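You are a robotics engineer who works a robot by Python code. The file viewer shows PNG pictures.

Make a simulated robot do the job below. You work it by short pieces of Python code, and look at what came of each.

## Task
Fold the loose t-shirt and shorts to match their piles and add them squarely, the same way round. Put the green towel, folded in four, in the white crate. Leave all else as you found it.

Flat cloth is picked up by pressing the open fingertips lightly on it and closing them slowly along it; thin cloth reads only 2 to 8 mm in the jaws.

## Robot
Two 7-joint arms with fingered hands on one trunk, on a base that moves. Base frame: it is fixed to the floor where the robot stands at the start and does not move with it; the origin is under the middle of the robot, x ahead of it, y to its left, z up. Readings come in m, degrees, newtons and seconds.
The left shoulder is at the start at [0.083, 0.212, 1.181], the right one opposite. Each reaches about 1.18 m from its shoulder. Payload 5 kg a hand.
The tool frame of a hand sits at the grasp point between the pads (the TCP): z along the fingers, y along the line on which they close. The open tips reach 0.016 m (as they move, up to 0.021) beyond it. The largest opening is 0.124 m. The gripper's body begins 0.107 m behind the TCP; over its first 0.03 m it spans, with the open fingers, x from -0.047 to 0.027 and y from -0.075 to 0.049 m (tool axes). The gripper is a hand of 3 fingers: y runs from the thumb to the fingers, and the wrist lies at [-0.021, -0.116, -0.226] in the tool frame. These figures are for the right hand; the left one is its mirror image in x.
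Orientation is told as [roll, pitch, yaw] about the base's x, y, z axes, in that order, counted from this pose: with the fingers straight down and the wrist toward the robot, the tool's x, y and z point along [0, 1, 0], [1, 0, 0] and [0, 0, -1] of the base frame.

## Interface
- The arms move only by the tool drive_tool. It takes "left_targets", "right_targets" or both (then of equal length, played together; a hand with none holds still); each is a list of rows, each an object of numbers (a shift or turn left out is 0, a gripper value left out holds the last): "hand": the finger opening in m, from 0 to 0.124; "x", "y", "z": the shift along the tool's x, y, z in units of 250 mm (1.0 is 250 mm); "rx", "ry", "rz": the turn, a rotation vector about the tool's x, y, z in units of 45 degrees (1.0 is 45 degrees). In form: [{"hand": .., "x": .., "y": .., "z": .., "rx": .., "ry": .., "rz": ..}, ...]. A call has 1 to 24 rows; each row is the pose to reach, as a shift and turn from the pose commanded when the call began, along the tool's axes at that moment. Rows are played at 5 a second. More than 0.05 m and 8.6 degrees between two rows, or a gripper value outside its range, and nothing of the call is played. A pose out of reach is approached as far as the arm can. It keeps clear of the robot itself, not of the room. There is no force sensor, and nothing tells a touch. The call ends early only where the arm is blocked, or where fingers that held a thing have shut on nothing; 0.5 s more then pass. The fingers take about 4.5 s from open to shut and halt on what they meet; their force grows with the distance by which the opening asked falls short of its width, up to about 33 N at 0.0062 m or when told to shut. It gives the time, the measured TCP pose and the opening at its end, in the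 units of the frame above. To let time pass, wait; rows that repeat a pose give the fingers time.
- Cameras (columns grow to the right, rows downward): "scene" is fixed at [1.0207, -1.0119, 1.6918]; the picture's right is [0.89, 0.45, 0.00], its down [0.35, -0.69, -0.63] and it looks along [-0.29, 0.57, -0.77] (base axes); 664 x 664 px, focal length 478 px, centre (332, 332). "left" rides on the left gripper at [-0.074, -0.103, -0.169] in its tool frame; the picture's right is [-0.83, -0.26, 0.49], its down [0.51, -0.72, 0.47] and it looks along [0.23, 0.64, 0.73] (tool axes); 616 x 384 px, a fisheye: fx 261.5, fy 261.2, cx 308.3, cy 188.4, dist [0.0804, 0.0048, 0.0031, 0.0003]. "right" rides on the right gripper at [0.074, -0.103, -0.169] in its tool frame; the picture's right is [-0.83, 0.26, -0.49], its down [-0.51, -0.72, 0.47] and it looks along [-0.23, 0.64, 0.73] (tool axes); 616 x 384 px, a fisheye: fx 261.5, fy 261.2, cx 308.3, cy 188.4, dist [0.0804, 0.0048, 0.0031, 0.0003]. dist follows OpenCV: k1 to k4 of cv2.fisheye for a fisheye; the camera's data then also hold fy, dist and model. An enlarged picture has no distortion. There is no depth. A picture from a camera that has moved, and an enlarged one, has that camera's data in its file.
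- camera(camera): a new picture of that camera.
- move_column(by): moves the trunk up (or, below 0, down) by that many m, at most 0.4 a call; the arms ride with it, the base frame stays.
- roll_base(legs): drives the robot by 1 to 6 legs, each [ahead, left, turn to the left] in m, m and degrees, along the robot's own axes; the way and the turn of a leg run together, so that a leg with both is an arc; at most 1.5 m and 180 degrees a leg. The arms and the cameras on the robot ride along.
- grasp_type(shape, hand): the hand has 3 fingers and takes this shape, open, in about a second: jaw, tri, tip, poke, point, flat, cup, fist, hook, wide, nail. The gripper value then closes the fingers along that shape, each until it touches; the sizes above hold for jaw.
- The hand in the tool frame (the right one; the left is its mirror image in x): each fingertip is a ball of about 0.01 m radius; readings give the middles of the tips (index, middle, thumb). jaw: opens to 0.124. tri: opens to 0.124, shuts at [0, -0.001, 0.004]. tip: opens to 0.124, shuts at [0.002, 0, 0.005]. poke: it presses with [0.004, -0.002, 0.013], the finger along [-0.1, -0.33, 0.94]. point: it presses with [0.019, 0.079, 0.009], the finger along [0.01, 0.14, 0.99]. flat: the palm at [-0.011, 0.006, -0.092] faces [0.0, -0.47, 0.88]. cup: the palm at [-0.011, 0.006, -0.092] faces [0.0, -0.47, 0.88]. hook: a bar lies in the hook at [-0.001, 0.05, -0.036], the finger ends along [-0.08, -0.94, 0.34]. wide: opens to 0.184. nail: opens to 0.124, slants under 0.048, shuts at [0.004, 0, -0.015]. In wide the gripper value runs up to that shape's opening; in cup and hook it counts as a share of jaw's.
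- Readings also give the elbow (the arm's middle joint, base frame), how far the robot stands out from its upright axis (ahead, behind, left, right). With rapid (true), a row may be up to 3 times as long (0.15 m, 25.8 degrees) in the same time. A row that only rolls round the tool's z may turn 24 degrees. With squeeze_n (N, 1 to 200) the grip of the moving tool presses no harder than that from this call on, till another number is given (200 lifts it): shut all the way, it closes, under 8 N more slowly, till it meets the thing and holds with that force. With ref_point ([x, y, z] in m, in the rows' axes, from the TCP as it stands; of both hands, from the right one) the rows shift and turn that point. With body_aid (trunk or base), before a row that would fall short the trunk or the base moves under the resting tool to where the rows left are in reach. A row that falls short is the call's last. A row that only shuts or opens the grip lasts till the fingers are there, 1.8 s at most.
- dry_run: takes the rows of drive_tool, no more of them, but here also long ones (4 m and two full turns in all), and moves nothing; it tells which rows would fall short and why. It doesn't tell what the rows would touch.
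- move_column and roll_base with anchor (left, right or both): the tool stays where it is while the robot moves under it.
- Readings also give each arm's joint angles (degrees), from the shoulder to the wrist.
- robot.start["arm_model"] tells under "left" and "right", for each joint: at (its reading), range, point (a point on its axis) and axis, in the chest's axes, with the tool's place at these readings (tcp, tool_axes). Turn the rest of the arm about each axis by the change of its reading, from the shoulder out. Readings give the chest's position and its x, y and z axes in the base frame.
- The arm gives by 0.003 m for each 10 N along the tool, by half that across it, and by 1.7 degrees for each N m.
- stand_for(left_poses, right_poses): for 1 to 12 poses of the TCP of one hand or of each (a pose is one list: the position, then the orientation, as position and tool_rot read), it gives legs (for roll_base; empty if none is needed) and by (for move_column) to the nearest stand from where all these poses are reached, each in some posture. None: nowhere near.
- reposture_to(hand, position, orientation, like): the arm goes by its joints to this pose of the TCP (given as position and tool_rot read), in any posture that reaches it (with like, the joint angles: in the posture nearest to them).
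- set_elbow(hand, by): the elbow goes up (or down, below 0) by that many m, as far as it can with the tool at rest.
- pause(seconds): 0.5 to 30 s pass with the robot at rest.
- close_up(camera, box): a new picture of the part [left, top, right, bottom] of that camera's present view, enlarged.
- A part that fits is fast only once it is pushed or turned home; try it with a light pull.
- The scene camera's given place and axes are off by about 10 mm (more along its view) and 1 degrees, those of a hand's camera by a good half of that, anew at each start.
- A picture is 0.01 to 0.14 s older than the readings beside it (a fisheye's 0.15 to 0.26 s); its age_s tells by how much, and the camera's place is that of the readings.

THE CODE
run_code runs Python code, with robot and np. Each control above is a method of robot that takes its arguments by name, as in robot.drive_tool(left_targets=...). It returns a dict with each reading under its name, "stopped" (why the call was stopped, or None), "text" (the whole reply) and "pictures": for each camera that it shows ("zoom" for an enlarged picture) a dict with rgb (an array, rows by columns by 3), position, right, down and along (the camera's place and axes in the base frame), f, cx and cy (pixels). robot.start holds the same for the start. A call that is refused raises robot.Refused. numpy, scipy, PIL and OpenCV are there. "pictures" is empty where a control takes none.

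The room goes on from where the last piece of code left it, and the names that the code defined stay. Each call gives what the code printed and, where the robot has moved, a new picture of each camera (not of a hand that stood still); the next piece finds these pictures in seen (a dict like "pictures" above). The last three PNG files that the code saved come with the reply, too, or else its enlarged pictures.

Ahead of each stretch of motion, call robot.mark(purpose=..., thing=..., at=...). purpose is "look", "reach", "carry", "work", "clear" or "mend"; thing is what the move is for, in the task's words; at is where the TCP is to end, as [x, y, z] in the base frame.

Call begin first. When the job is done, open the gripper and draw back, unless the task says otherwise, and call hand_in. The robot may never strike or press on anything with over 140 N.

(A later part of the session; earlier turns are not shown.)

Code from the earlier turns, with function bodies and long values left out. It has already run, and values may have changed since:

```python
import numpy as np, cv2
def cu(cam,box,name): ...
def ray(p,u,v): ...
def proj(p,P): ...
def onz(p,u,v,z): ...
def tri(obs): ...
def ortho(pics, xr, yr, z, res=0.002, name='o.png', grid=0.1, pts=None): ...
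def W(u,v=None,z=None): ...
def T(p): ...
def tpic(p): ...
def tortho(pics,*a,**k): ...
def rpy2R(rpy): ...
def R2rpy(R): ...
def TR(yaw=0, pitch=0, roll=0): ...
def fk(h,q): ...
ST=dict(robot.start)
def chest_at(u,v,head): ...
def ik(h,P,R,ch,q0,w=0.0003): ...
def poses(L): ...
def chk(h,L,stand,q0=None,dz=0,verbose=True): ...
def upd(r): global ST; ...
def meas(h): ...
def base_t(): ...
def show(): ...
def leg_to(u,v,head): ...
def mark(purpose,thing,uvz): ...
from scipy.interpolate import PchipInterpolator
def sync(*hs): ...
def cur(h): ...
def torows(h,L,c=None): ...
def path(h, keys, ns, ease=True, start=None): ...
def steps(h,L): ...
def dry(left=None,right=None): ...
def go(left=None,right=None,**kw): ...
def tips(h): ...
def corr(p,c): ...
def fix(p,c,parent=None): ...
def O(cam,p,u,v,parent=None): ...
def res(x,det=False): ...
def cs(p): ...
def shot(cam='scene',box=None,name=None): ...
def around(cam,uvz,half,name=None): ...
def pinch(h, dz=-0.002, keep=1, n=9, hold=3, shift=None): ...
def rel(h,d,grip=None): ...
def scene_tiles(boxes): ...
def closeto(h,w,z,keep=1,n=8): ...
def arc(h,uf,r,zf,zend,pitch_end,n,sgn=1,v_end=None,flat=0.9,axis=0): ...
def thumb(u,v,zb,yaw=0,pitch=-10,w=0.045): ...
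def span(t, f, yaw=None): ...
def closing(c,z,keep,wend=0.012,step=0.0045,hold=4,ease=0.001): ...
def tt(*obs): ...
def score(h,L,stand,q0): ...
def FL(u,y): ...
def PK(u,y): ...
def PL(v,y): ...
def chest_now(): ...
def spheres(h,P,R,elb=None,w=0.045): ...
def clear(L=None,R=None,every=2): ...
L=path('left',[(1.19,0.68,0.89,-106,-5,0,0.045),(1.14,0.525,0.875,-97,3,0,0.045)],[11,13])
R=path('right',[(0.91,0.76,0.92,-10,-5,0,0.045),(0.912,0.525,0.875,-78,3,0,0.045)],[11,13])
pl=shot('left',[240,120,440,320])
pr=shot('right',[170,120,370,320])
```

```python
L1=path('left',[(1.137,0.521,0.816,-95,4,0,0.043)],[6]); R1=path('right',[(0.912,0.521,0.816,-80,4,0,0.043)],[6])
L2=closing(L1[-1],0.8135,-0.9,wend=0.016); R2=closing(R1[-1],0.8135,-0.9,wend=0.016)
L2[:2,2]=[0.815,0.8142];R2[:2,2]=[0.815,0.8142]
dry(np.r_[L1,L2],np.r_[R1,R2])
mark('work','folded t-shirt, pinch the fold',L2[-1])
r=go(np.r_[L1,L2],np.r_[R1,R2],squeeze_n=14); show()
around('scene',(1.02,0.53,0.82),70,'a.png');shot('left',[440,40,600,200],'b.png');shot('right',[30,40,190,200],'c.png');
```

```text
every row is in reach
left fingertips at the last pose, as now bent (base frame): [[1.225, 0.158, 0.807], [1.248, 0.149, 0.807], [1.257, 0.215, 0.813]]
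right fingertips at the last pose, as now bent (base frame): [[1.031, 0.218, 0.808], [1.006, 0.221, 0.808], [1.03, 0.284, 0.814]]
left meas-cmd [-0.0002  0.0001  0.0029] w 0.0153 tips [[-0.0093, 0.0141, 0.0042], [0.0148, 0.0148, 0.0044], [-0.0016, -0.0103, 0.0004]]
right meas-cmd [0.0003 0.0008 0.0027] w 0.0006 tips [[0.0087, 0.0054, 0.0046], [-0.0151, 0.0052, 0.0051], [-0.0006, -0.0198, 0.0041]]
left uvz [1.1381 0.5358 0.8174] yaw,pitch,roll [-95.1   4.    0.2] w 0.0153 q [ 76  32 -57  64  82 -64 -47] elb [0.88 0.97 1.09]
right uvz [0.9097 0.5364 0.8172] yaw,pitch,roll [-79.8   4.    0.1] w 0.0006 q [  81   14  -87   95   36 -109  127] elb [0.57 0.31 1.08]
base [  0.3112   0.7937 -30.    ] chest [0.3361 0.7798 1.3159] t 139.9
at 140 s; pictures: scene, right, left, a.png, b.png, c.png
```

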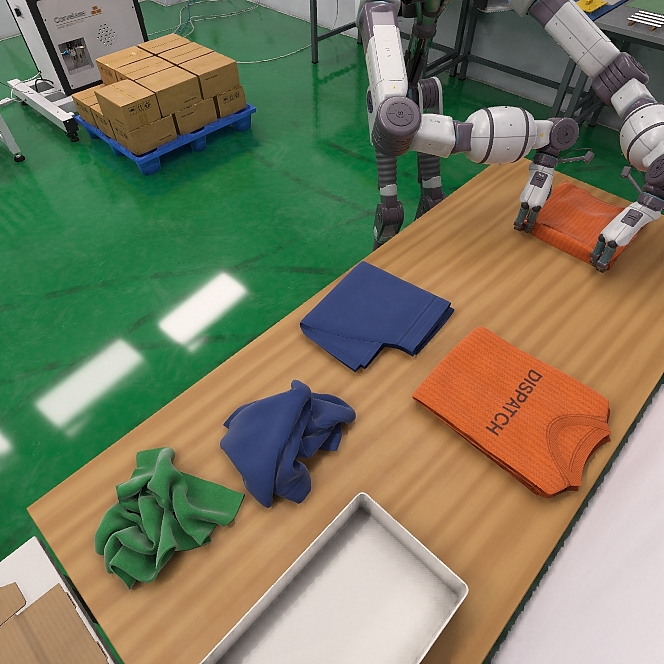

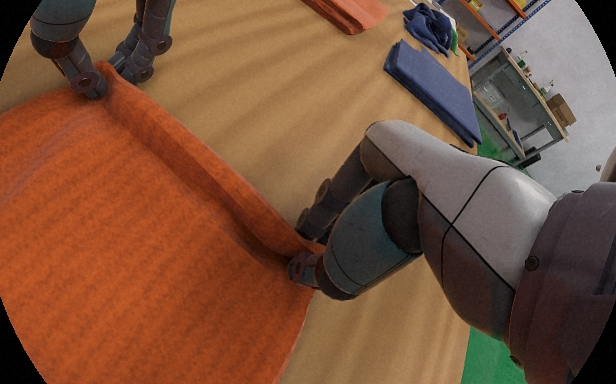

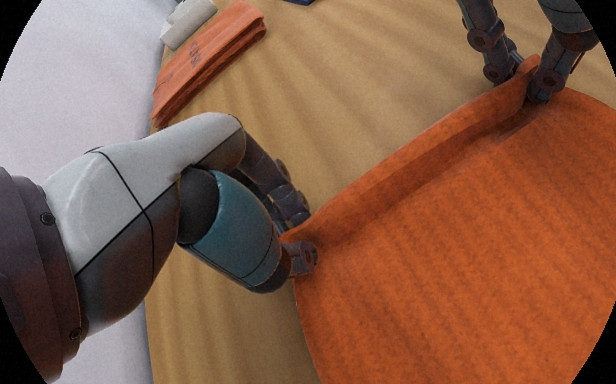

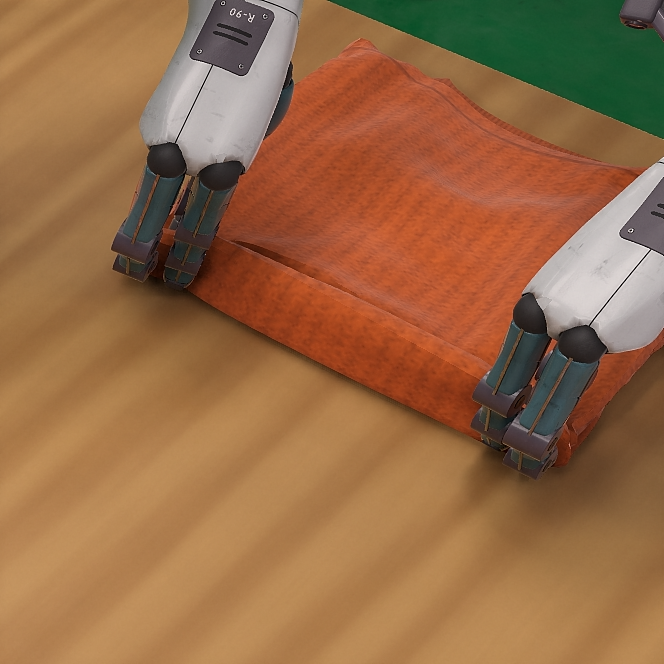

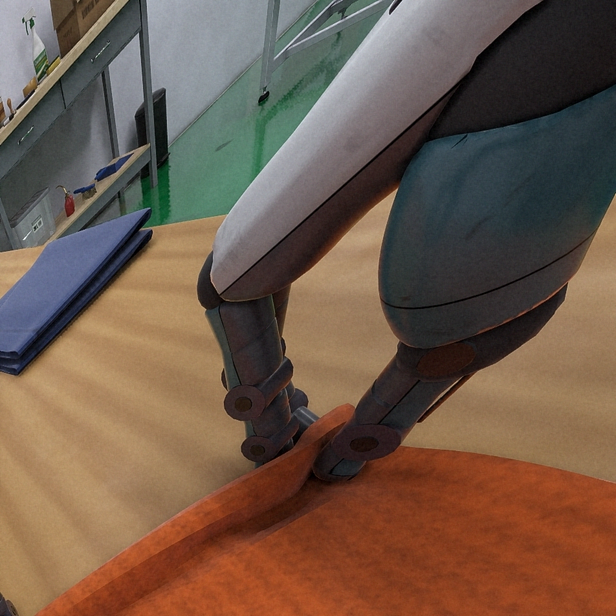

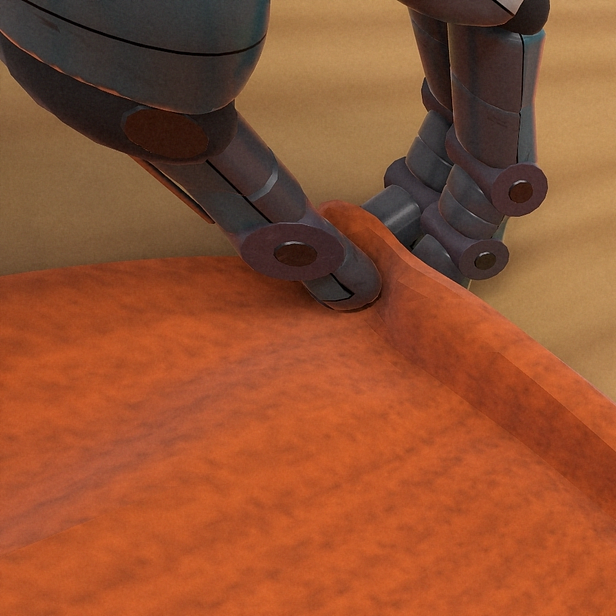

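```python
L=path('left',[(1.138,0.537,0.822,-95,3,0,0),(1.138,0.555,0.88,-93,-3,0,0)],[3,5]); R=path('right',[(0.91,0.537,0.822,-80,3,0,0),(0.91,0.555,0.88,-76,-3,0,0)],[3,5])
dry(L,R)
mark('carry','folded t-shirt',(1.04,0.08,0.86))
r=go(L,R); show()
around('scene',(1.02,0.56,0.85),70,'a.png');shot('left',[440,30,600,190],'b.png');shot('right',[30,30,190,190],'c.png');
```

```text
every row is in reach
left fingertips at the last pose, as now bent (base frame): [[1.237, 0.192, 0.877], [1.259, 0.183, 0.877], [1.253, 0.213, 0.878]]
right fingertips at the last pose, as now bent (base frame): [[1.041, 0.263, 0.875], [1.017, 0.263, 0.876], [1.033, 0.288, 0.875]]
left meas-cmd [0.0005 0.0006 0.0004] w 0.0128 tips [[-0.0085, 0.0137, 0.0044], [0.0147, 0.0139, 0.0045], [-0.0013, -0.0109, 0.0017]]
right meas-cmd [ 0.0004  0.0006 -0.0004] w 0.0 tips [[0.009, 0.0049, 0.0049], [-0.0151, 0.0052, 0.0051], [-0.0005, -0.0193, 0.0044]]
left uvz [1.1385 0.5556 0.8804] yaw,pitch,roll [-93.1  -3.    0.1] w 0.0128 q [ 74  38 -52  72  86 -63 -45] elb [0.88 1.02 1.09]
right uvz [0.9104 0.5556 0.8796] yaw,pitch,roll [-76.  -3.  -0.] w 0.0 q [  96   10 -101   99   47 -109  135] elb [0.62 0.31 1.19]
base [  0.3112   0.7936 -30.    ] chest [0.3376 0.7793 1.3161] t 142.1
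at 142 s; pictures: scene, right, left, a.png, b.png, c.png
```

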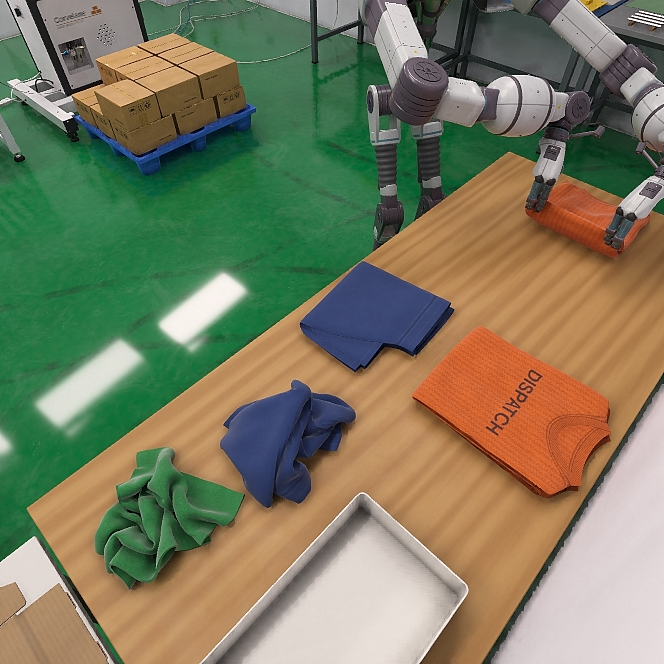

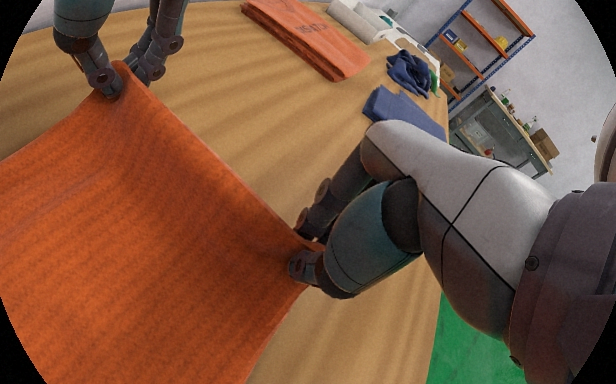

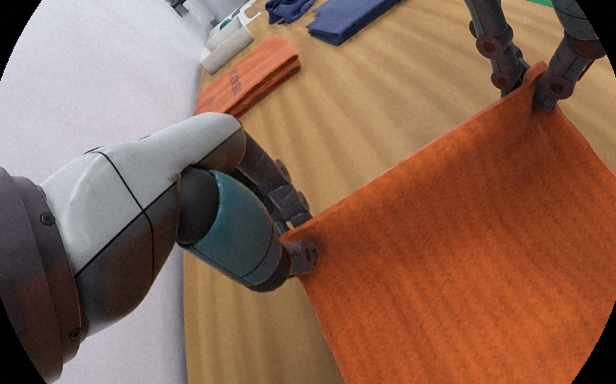

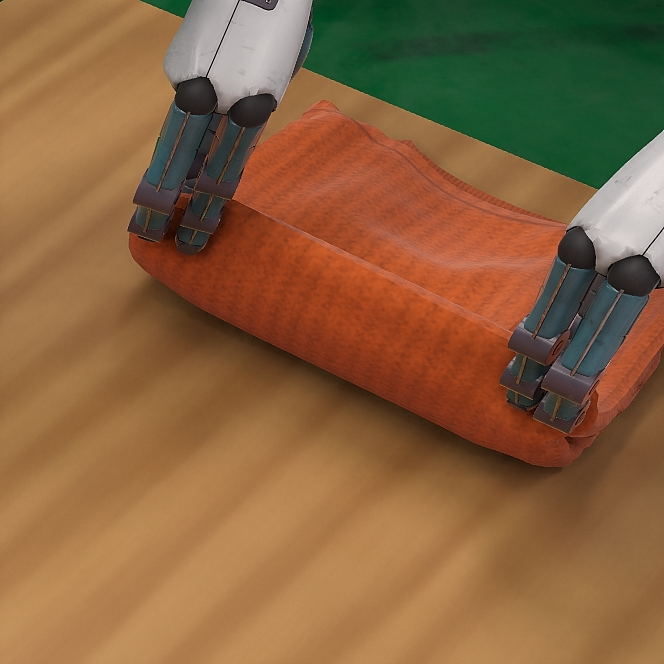

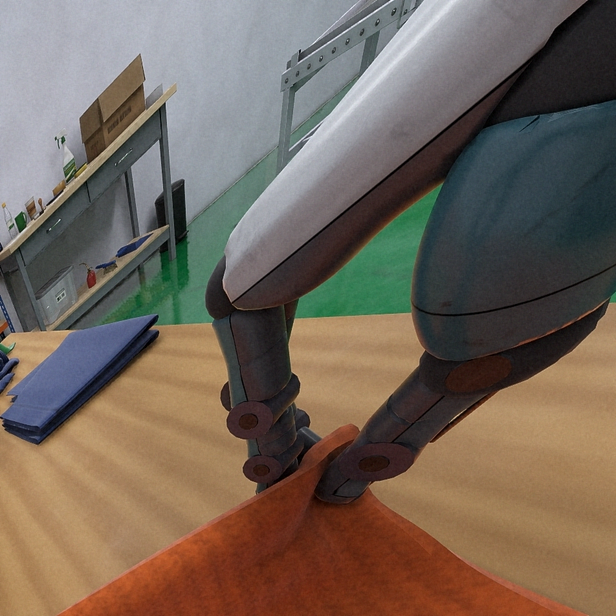

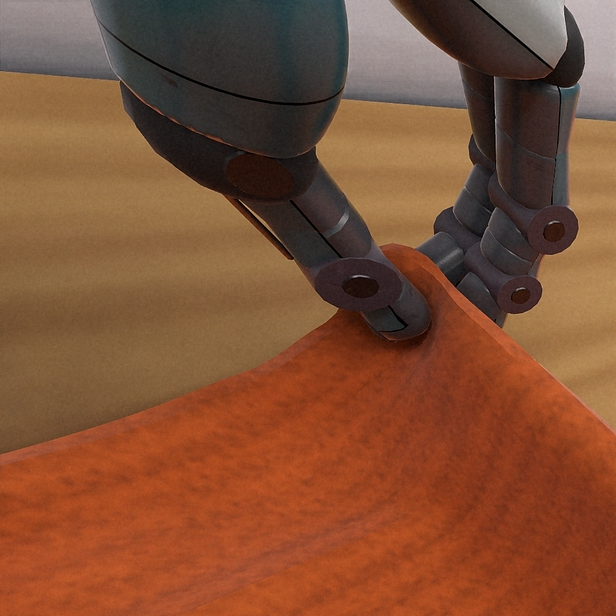

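```python
def pair(keys,ns,start,half,dyl,dyr):
    # keys: (u,v,z,psi,pitch); returns left and right paths
    K=np.array([start]+list(keys),float); t=np.r_[0,np.cumsum(ns)].astype(float)
    A=PchipInterpolator(np.r_[-1,t,t[-1]+1],np.r_[K[:1],K,K[-1:]],axis=0)(np.arange(1,t[-1]+1))
    hf=A[:,5] if A.shape[1]>5 else half
    ps=np.radians(A[:,3]); o=np.stack([-np.sin(ps),np.cos(ps),0*ps],1)*np.reshape(hf,(-1,1)); z=np.zeros(len(A))
    return np.c_[A[:,:3]+o,A[:,3]+dyl,A[:,4],z,z], np.c_[A[:,:3]-o,A[:,3]+dyr,A[:,4],z,z]
L,R=pair([(1.025,0.61,1.0,-82,-5),(1.02,0.655,1.12,-60,-12),(1.03,0.56,1.215,-32,-22)],[6,7,10],(1.024,0.555,0.88,-90,-3),0.114,-3,14)
print(steps('left',L),steps('right',R)); clear(L,R); dry(L,R)
```

```text
(np.float64(0.030544774653379514), np.float64(3.949447300320084)) (np.float64(0.027778495903131948), np.float64(3.9494473003200765))
gap (np.float64(0.072), 0, 8, 8) max u (np.float64(1.225), 'left', 0, 7) lowest body (np.float64(0.923), 'left', 0, 4)
every row is in reach
left fingertips at the last pose, as now bent (base frame): [[1.237, 0.298, 1.216], [1.255, 0.312, 1.216], [1.228, 0.321, 1.209]]
right fingertips at the last pose, as now bent (base frame): [[1.074, 0.167, 1.211], [1.06, 0.147, 1.213], [1.049, 0.173, 1.204]]
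at 142 s; pictures: scene
```

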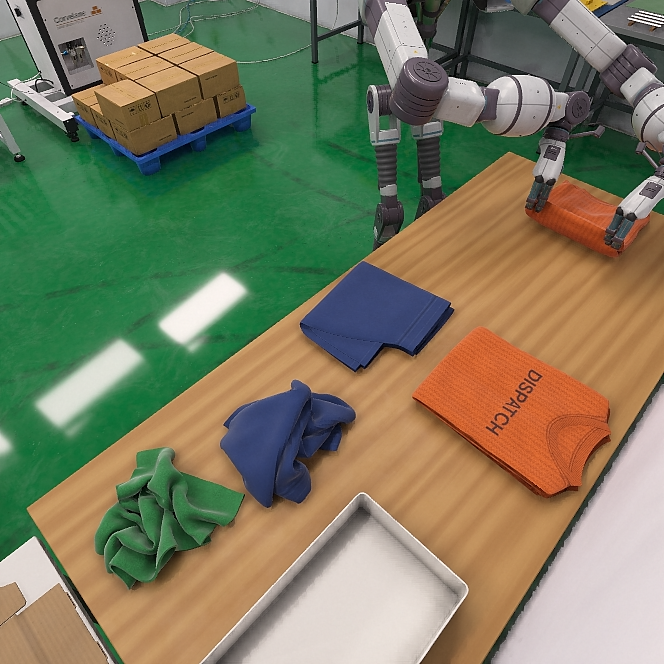

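```python
r=go(L,R); show()
around('scene',(1.03,0.56,1.03),100,'a.png');
```

```text
left meas-cmd [ 0.0008  0.0012 -0.0001] w 0.0107 tips [[-0.0079, 0.0135, 0.0044], [0.0147, 0.0139, 0.0045], [0.0009, -0.0118, 0.0022]]
right meas-cmd [-0.      0.0004  0.    ] w 0.0 tips [[0.0092, 0.0055, 0.0059], [-0.0168, 0.0049, 0.0056], [0.0025, -0.0181, 0.0038]]
left uvz [1.0912 0.6579 1.2149] yaw,pitch,roll [-34.9 -22.2   0.1] w 0.0107 q [ 79  60 -42 121  44 -73  46] elb [0.87 1.18 1.2 ]
right uvz [0.9696 0.4637 1.215 ] yaw,pitch,roll [-18. -22.   0.] w 0.0 q [ 131   33 -105  117   44  -66   88] elb [0.48 0.19 1.45]
base [  0.3112   0.7936 -30.    ] chest [0.3377 0.7796 1.3157] t 147.8
at 148 s; pictures: scene, right, left, a.png
```

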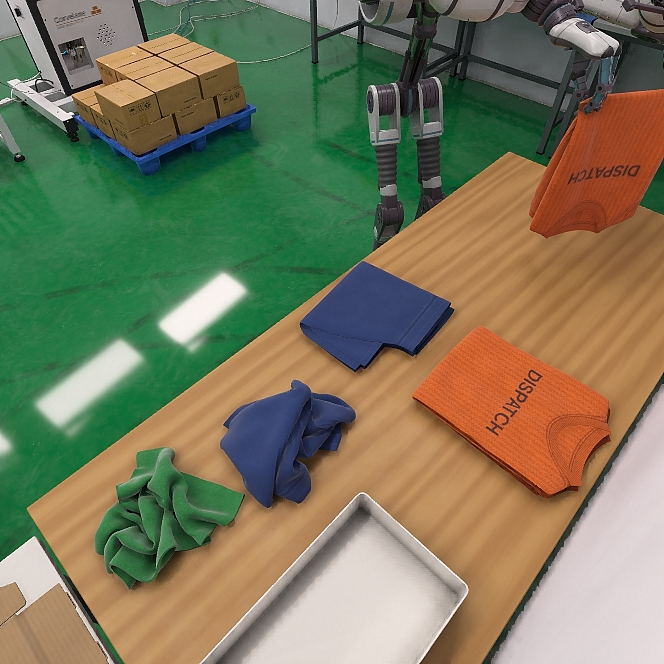

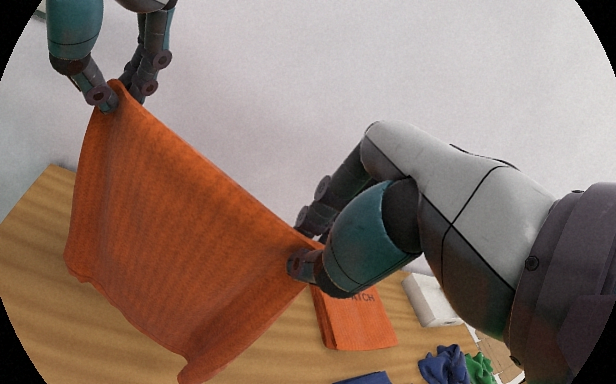

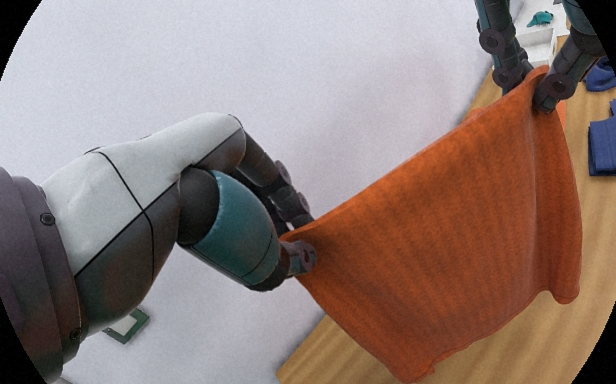

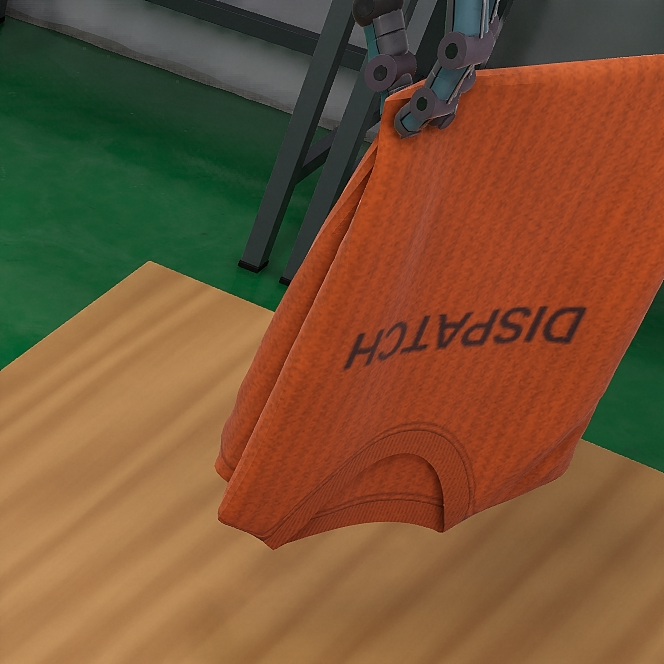

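```python
r=upd(robot.roll_base(legs=[leg_to(0.34,-0.03,0)])); sync(); show()
cl,cr=cur('left'),cur('right'); c=(cl+cr)/2; d=cl[:2]-cr[:2]; psi=np.degrees(np.arctan2(-d[0],d[1])); print(c,psi,np.linalg.norm(d)/2)
L,R=pair([(1.30,-0.031,1.215,1,-55)],[14],(c[0],c[1],c[2],psi,c[4]),0.1145,cl[3]-psi,cr[3]-psi)
print(steps('left',L),steps('right',R)); clear(L,R); dry(L,R)
```

```text
left uvz [1.0844 0.2439 1.2147] yaw,pitch,roll [ -4.9 -22.2   0.1] w 0.0105 q [ 79  60 -42 121  44 -73  46] elb [0.63 0.58 1.2 ]
right uvz [1.0765 0.0147 1.2149] yaw,pitch,roll [ 12. -22.   0.] w 0.0 q [ 131   33 -105  117   44  -66   88] elb [ 0.79 -0.47  1.45]
base [ 0.34   -0.0287  0.    ] chest [ 0.3707 -0.0269  1.3158] t 158.1
[  1.0804   0.1293   1.2148   3.55   -22.1      0.05     0.    ] -1.96668246641295 0.11469773319468875
(np.float64(0.02841934737572291), np.float64(3.515220787641979)) (np.float64(0.02944453316167353), np.float64(3.515220787641988))
gap (np.float64(0.086), 0, 8, 8) max u (np.float64(1.335), 'right', 13, 2) lowest body (np.float64(1.018), 'left', 13, 14)
every row is in reach
left fingertips at the last pose, as now bent (base frame): [[1.274, -0.306, 1.223], [1.282, -0.285, 1.224], [1.262, -0.292, 1.205]]
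right fingertips at the last pose, as now bent (base frame): [[1.213, -0.506, 1.216], [1.211, -0.531, 1.216], [1.197, -0.511, 1.198]]
at 159 s; pictures: scene, right, left
```

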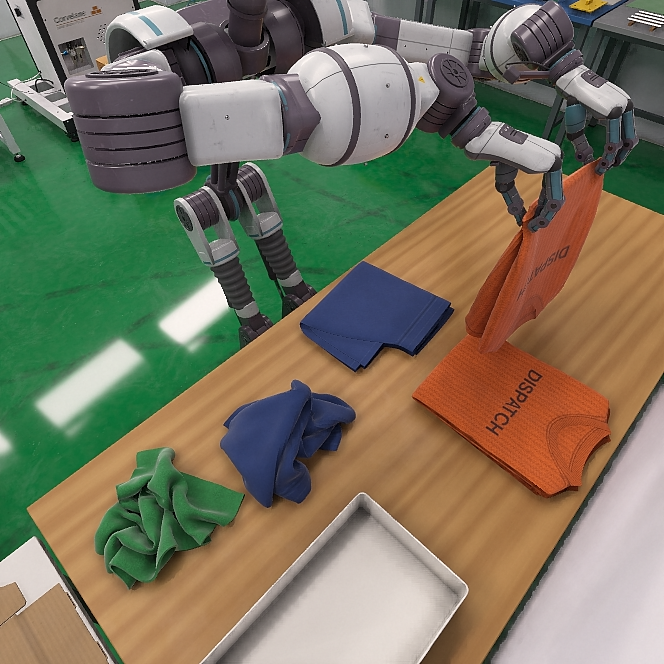

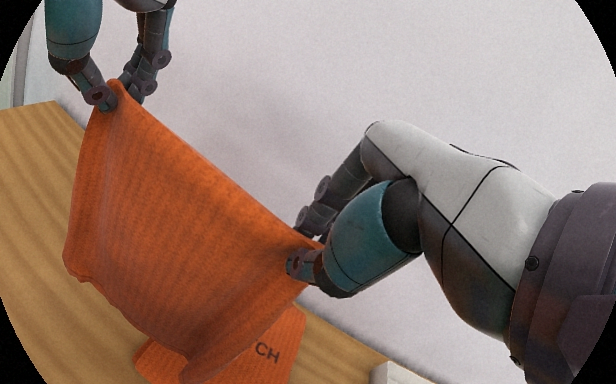

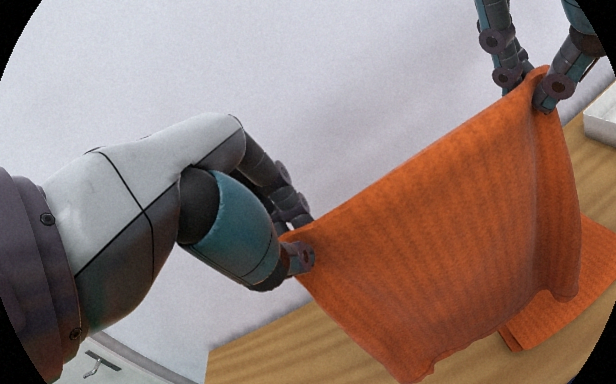

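```python
r=go(L,R); show()
a=around('scene',(1.30,-0.03,1.0),130,'a.png'); b=shot('left',name='b.png'); c=shot('right',name='c.png')
```

```text
left meas-cmd [-0.0003 -0.0001 -0.0003] w 0.0107 tips [[-0.0079, 0.0135, 0.0044], [0.0147, 0.0139, 0.0045], [0.0021, -0.0104, 0.0023]]
right meas-cmd [-0.      0.0002 -0.0007] w 0.0 tips [[0.0092, 0.0055, 0.0059], [-0.0168, 0.0049, 0.0056], [0.0025, -0.0181, 0.0038]]
left uvz [1.2977 0.0833 1.2147] yaw,pitch,roll [ -2.1 -55.    0.2] w 0.0107 q [ 75  30 -47  97 -11 -50  60] elb [0.75 0.4  1.09]
right uvz [ 1.302  -0.1453  1.2143] yaw,pitch,roll [ 14.6 -54.9   0.2] w 0.0 q [110  44 -97  94 -13 -37 104] elb [ 0.76 -0.55  1.3 ]
base [ 0.3399 -0.0286  0.    ] chest [ 0.3701 -0.0267  1.3162] t 162.0
at 163 s; pictures: scene, right, left, a.png, b.png, c.png
```

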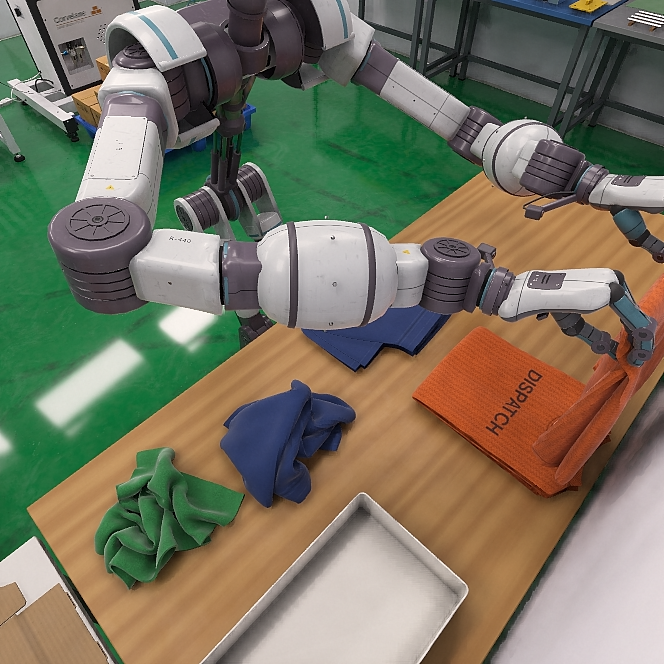

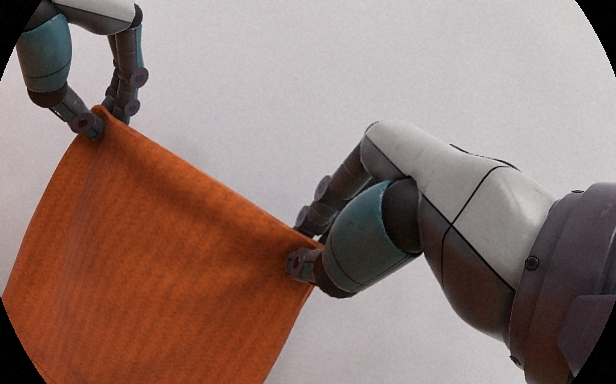

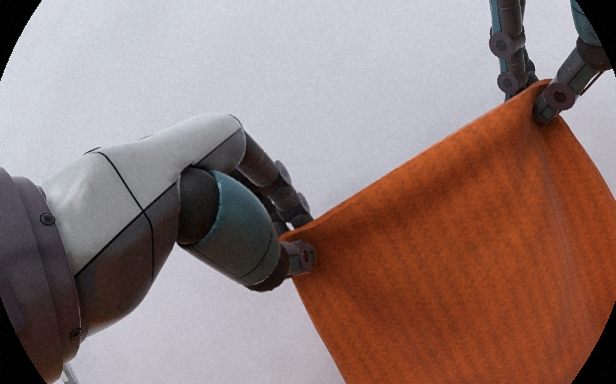

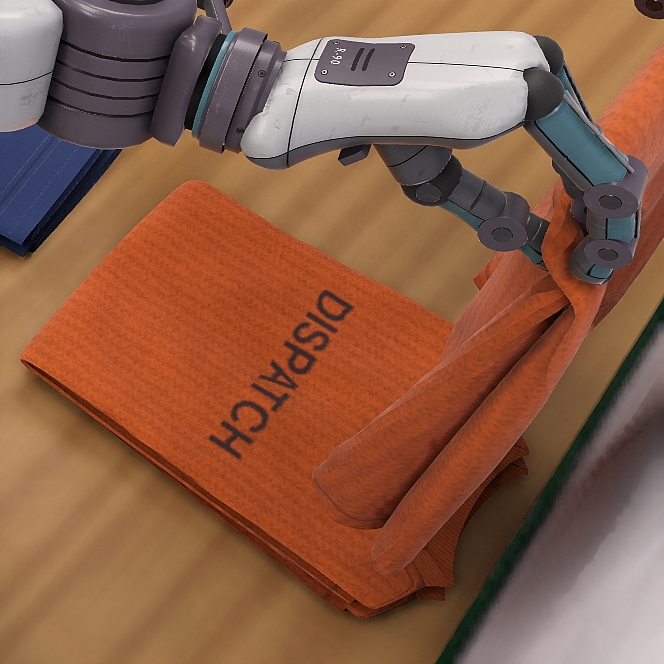

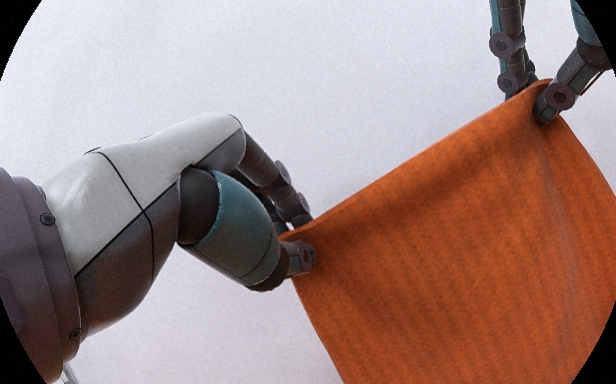

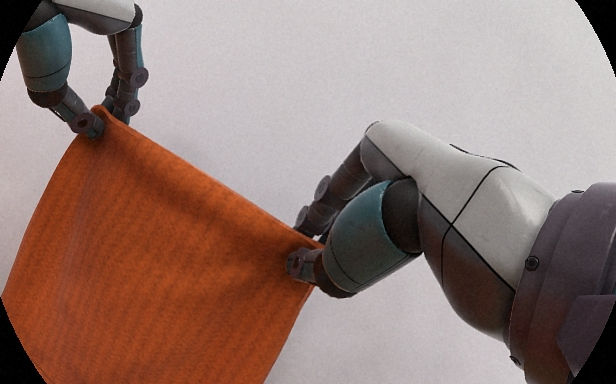

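```python
def onv(p,x,y,v):
    o,d=ray(p,x,y); o=T(o);d=T(d); return o+d*(v-o[1])/d[1]
def onu(p,x,y,u):
    o,d=ray(p,x,y); o=T(o);d=T(d); return o+d*(u-o[0])/d[0]
for v in(-0.17,-0.15): print('shoulder',onv(a,378,570,v),'hem',onv(a,315,478,v),'hem inner',onv(a,370,527,v+0.03),'top',onv(a,565,215,v))
print('collar tip',onv(a,400,572,-0.105))
```

```text
shoulder [ 1.3281 -0.17    0.8868] hem [ 1.2625 -0.17    0.9356] hem inner [ 1.3093 -0.14    0.8797] top [ 1.286  -0.17    1.2459]
shoulder [ 1.3302 -0.15    0.855 ] hem [ 1.2621 -0.15    0.9057] hem inner [ 1.3106 -0.12    0.8493] top [ 1.2864 -0.15    1.228 ]
collar tip [ 1.3468 -0.105   0.7995]
at 163 s; pictures: none, as the robot has not moved
```

```python
L,R=pair([(1.345,-0.031,1.185,1,-58),(1.335,-0.031,1.145,1,-58),(1.27,-0.031,1.08,1,-55),(1.17,-0.032,0.985,1,-48)],[5,3,5,7],(1.30,-0.031,1.215,1,-55),0.1145,cl[3]-psi,cr[3]-psi)
clear(L,R); dry(L,R)
mark('carry','folded t-shirt onto its pile',(1.037,0.082,0.854))
r=go(L,R)
a=around('scene',(1.22,-0.03,0.88),120,'a.png')
```

```text
gap (np.float64(0.096), 19, 8, 8) max u (np.float64(1.377), 'right', 4, 2) lowest body (np.float64(0.905), 'left', 19, 14)
every row is in reach
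left fingertips at the last pose, as now bent (base frame): [[1.15, -0.27, 0.992], [1.158, -0.248, 0.993], [1.137, -0.255, 0.975]]
right fingertips at the last pose, as now bent (base frame): [[1.088, -0.469, 0.985], [1.086, -0.494, 0.985], [1.071, -0.475, 0.969]]
left meas-cmd [-0.0005  0.0002  0.0002] w 0.0107 tips [[-0.0079, 0.0135, 0.0044], [0.0147, 0.0139, 0.0045], [0.0021, -0.0104, 0.0023]]
right meas-cmd [-0.0001  0.0003 -0.0001] w 0.0 tips [[0.0092, 0.0055, 0.0059], [-0.0168, 0.0049, 0.0056], [0.0025, -0.0181, 0.0038]]
at 168 s; pictures: scene, right, left, a.png
```

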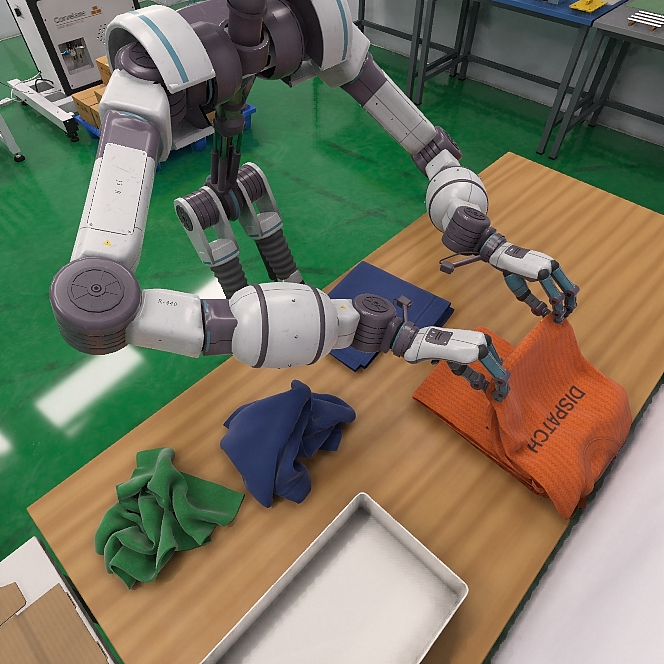

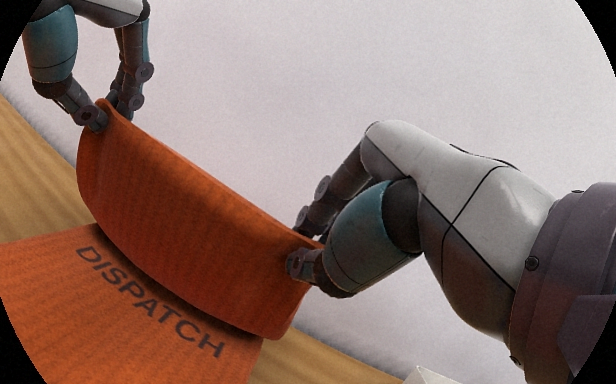

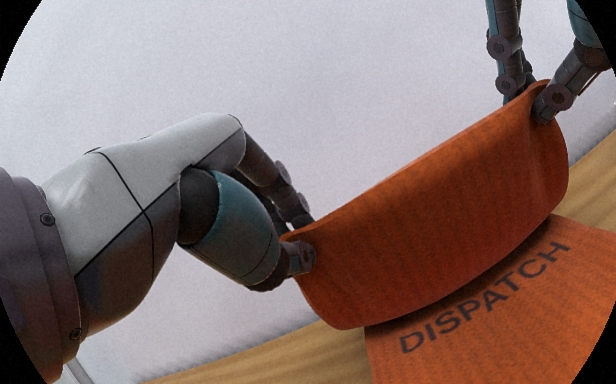

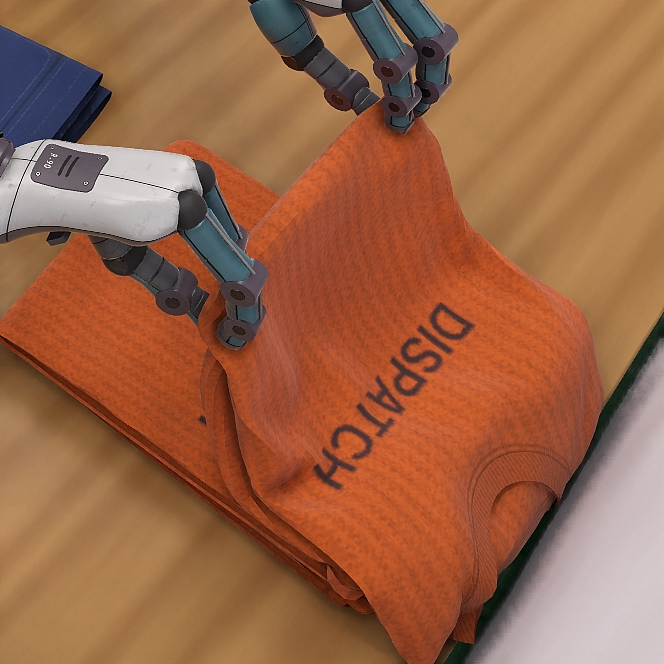

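```python
L,R=pair([(1.105,-0.032,0.98,1,-45)],[7],(1.17,-0.032,0.985,1,-48),0.1145,cl[3]-psi,cr[3]-psi)
r=go(L,R)
a=around('scene',(1.22,-0.03,0.86),120,'a.png')
tortho(scene_tiles([[400,300,560,460],[480,360,664,544]]),(0.95,1.45),(-0.25,0.2),0.84,res=0.0007,name='o2.png',grid=0.05);
```

```text
left meas-cmd [-0.0009  0.0002 -0.0007] w 0.0105 tips [[-0.0079, 0.0135, 0.0044], [0.015, 0.0129, 0.0035], [0.0021, -0.0104, 0.0023]]
right meas-cmd [-0.0009  0.0004 -0.0003] w 0.0 tips [[0.0092, 0.0055, 0.0059], [-0.0168, 0.0049, 0.0056], [0.0025, -0.0181, 0.0038]]
at 170 s; pictures: scene, right, left, a.png, o2.png
```

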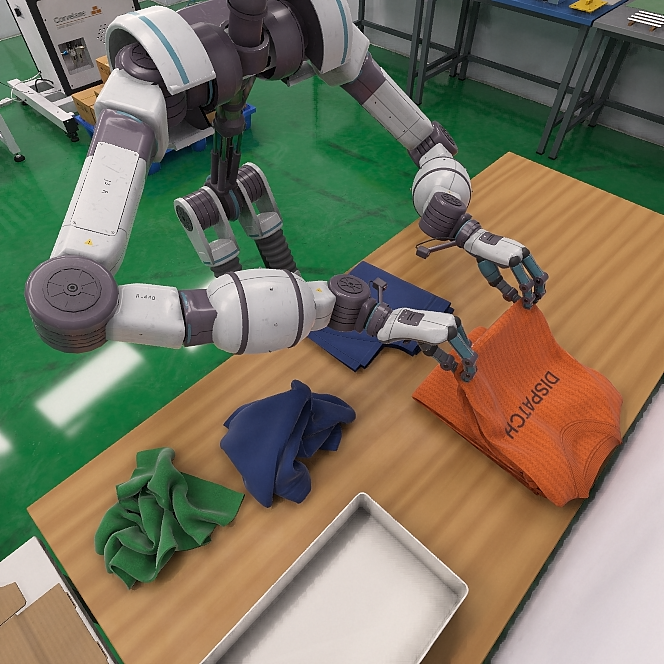

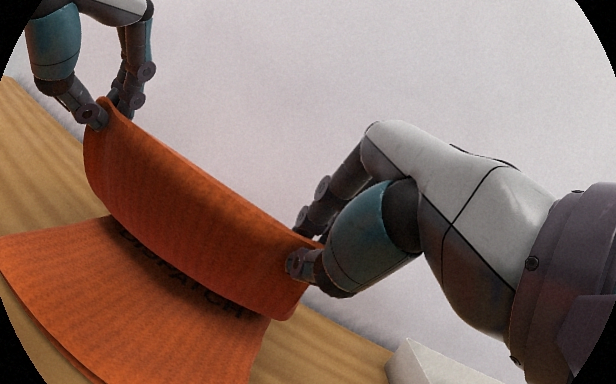

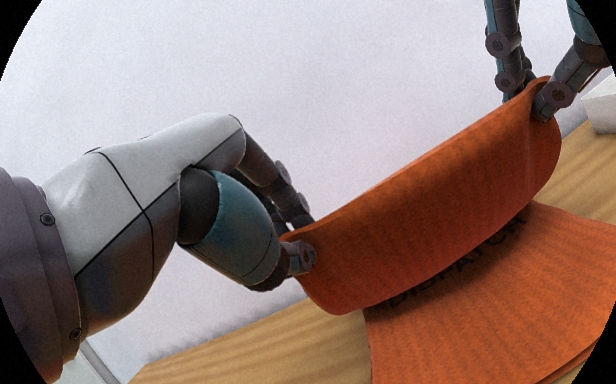

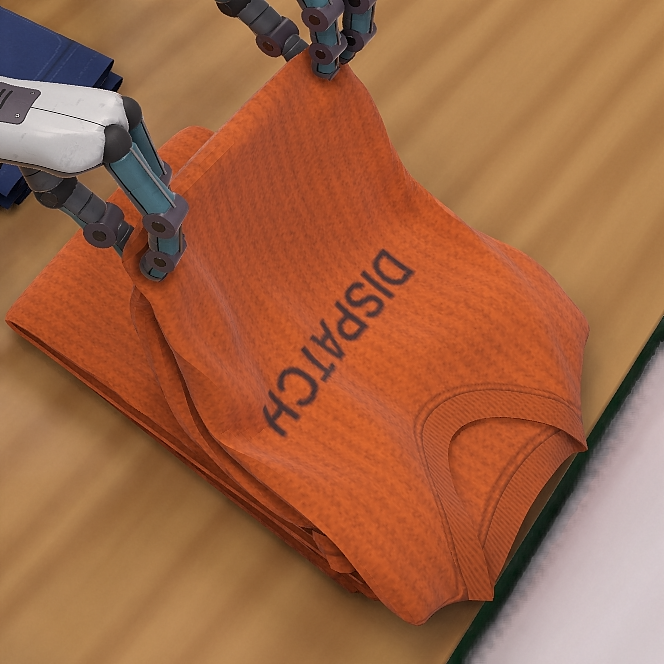

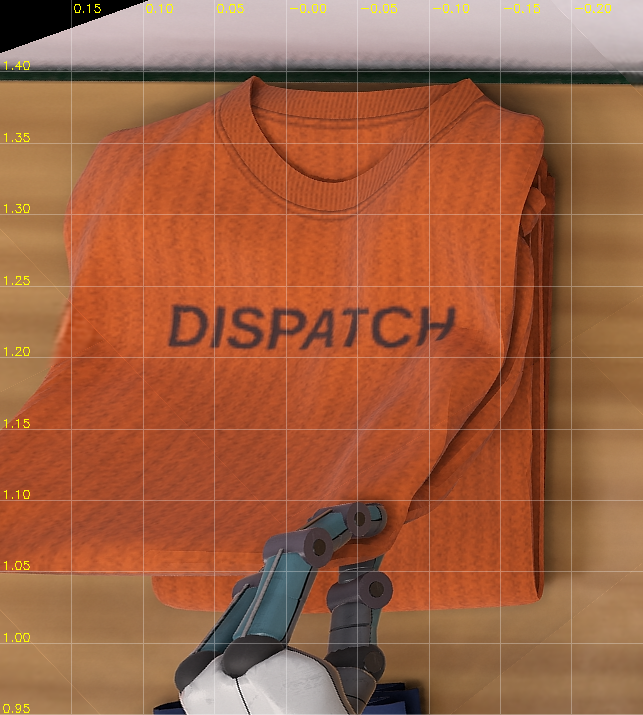

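```python
L,R=pair([(1.07,-0.033,0.955,1,-44),(1.045,-0.034,0.895,1,-42),(1.038,-0.034,0.857,1,-40)],[4,4,5],(1.105,-0.032,0.98,1,-45),0.1145,cl[3]-psi,cr[3]-psi)
clear(L,R)
r=go(L,R)
a=around('scene',(1.2,-0.03,0.85),120,'a.png')
tortho(scene_tiles([[400,300,560,460],[480,360,664,544]]),(0.95,1.45),(-0.25,0.2),0.848,res=0.0007,name='o2.png',grid=0.05);
```

```text
gap (np.float64(0.094), 12, 8, 8) max u (np.float64(1.146), 'right', 0, 2) lowest body (np.float64(0.848), 'left', 12, 4)
left meas-cmd [-0.0014  0.0001  0.0007] w 0.0105 tips [[-0.0079, 0.0135, 0.0044], [0.015, 0.0129, 0.0035], [0.0014, -0.0113, 0.0009]]
right meas-cmd [-0.0006  0.0007  0.0027] w 0.0 tips [[0.0095, 0.0057, 0.006], [-0.0168, 0.0049, 0.0056], [0.0025, -0.0181, 0.0038]]
at 174 s; pictures: scene, right, left, a.png, o2.png
```

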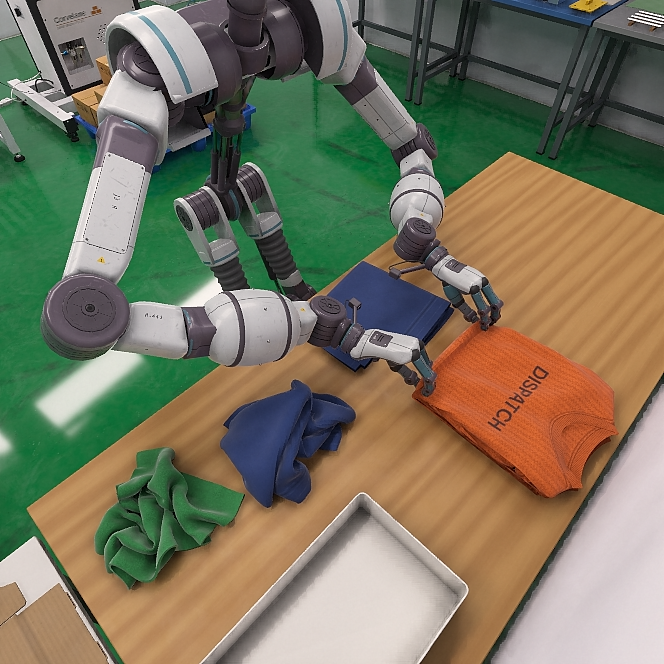

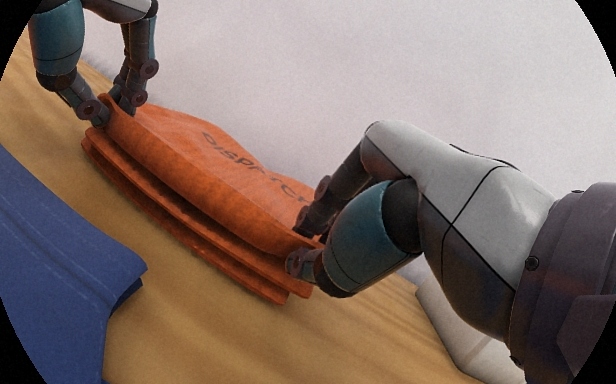

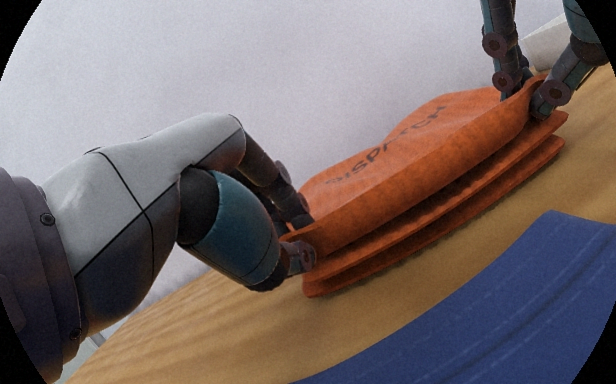

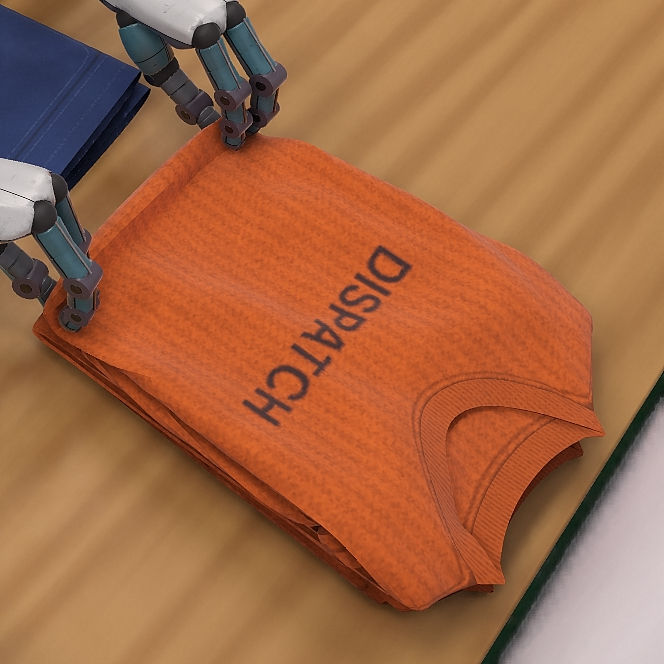

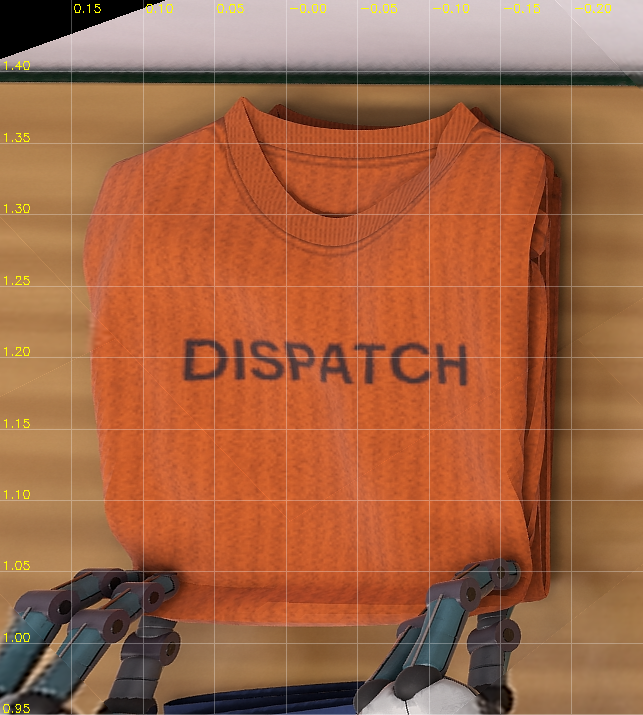

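```python
def release(h,w=0.04,n=6,keep=1,dz=0.003):
    c=cur(h); y=T(TR(*c[3:6])[:,1]); out=[]
    for i in range(1,n+1):
        q=c.copy(); ww=0.014+(w-0.014)*i/n; q[:3]+=y*keep*(ww-0.010)/2; q[2]+=dz; q[6]=ww; out.append(q)
    return np.array(out)
L1=release('left',0.045,7); R1=release('right',0.045,7,keep=0.8)
L2=path('left',[L1[-1]+[-0.045,0,0.006,0,3,0,0],L1[-1]+[-0.08,0.01,0.07,0,12,0,0]],[5,5],start=L1[-1])
R2=path('right',[R1[-1]+[-0.045,0,0.006,0,3,0,0],R1[-1]+[-0.08,-0.01,0.07,0,12,0,0]],[5,5],start=R1[-1])
mark('clear','folded t-shirt',L2[-1])
r=go(np.r_[L1,L2],np.r_[R1,R2])
a=around('scene',(1.2,-0.03,0.85),120,'a.png'); b=shot('left',[280,60,600,380],'b.png'); c=shot('right',[20,60,340,380],'c.png')
```

```text
left meas-cmd [-0.0008 -0.     -0.0002] w 0.0426 tips [[-0.0093, 0.0322, 0.0053], [0.0145, 0.0317, 0.0053], [0.0007, -0.0322, 0.0045]]
right meas-cmd [ 0.0002  0.0014 -0.0009] w 0.0456 tips [[0.0092, 0.0326, 0.0047], [-0.0161, 0.0329, 0.0052], [-0.0001, -0.0328, 0.004]]
at 178 s; pictures: scene, right, left, a.png, b.png, c.png
```

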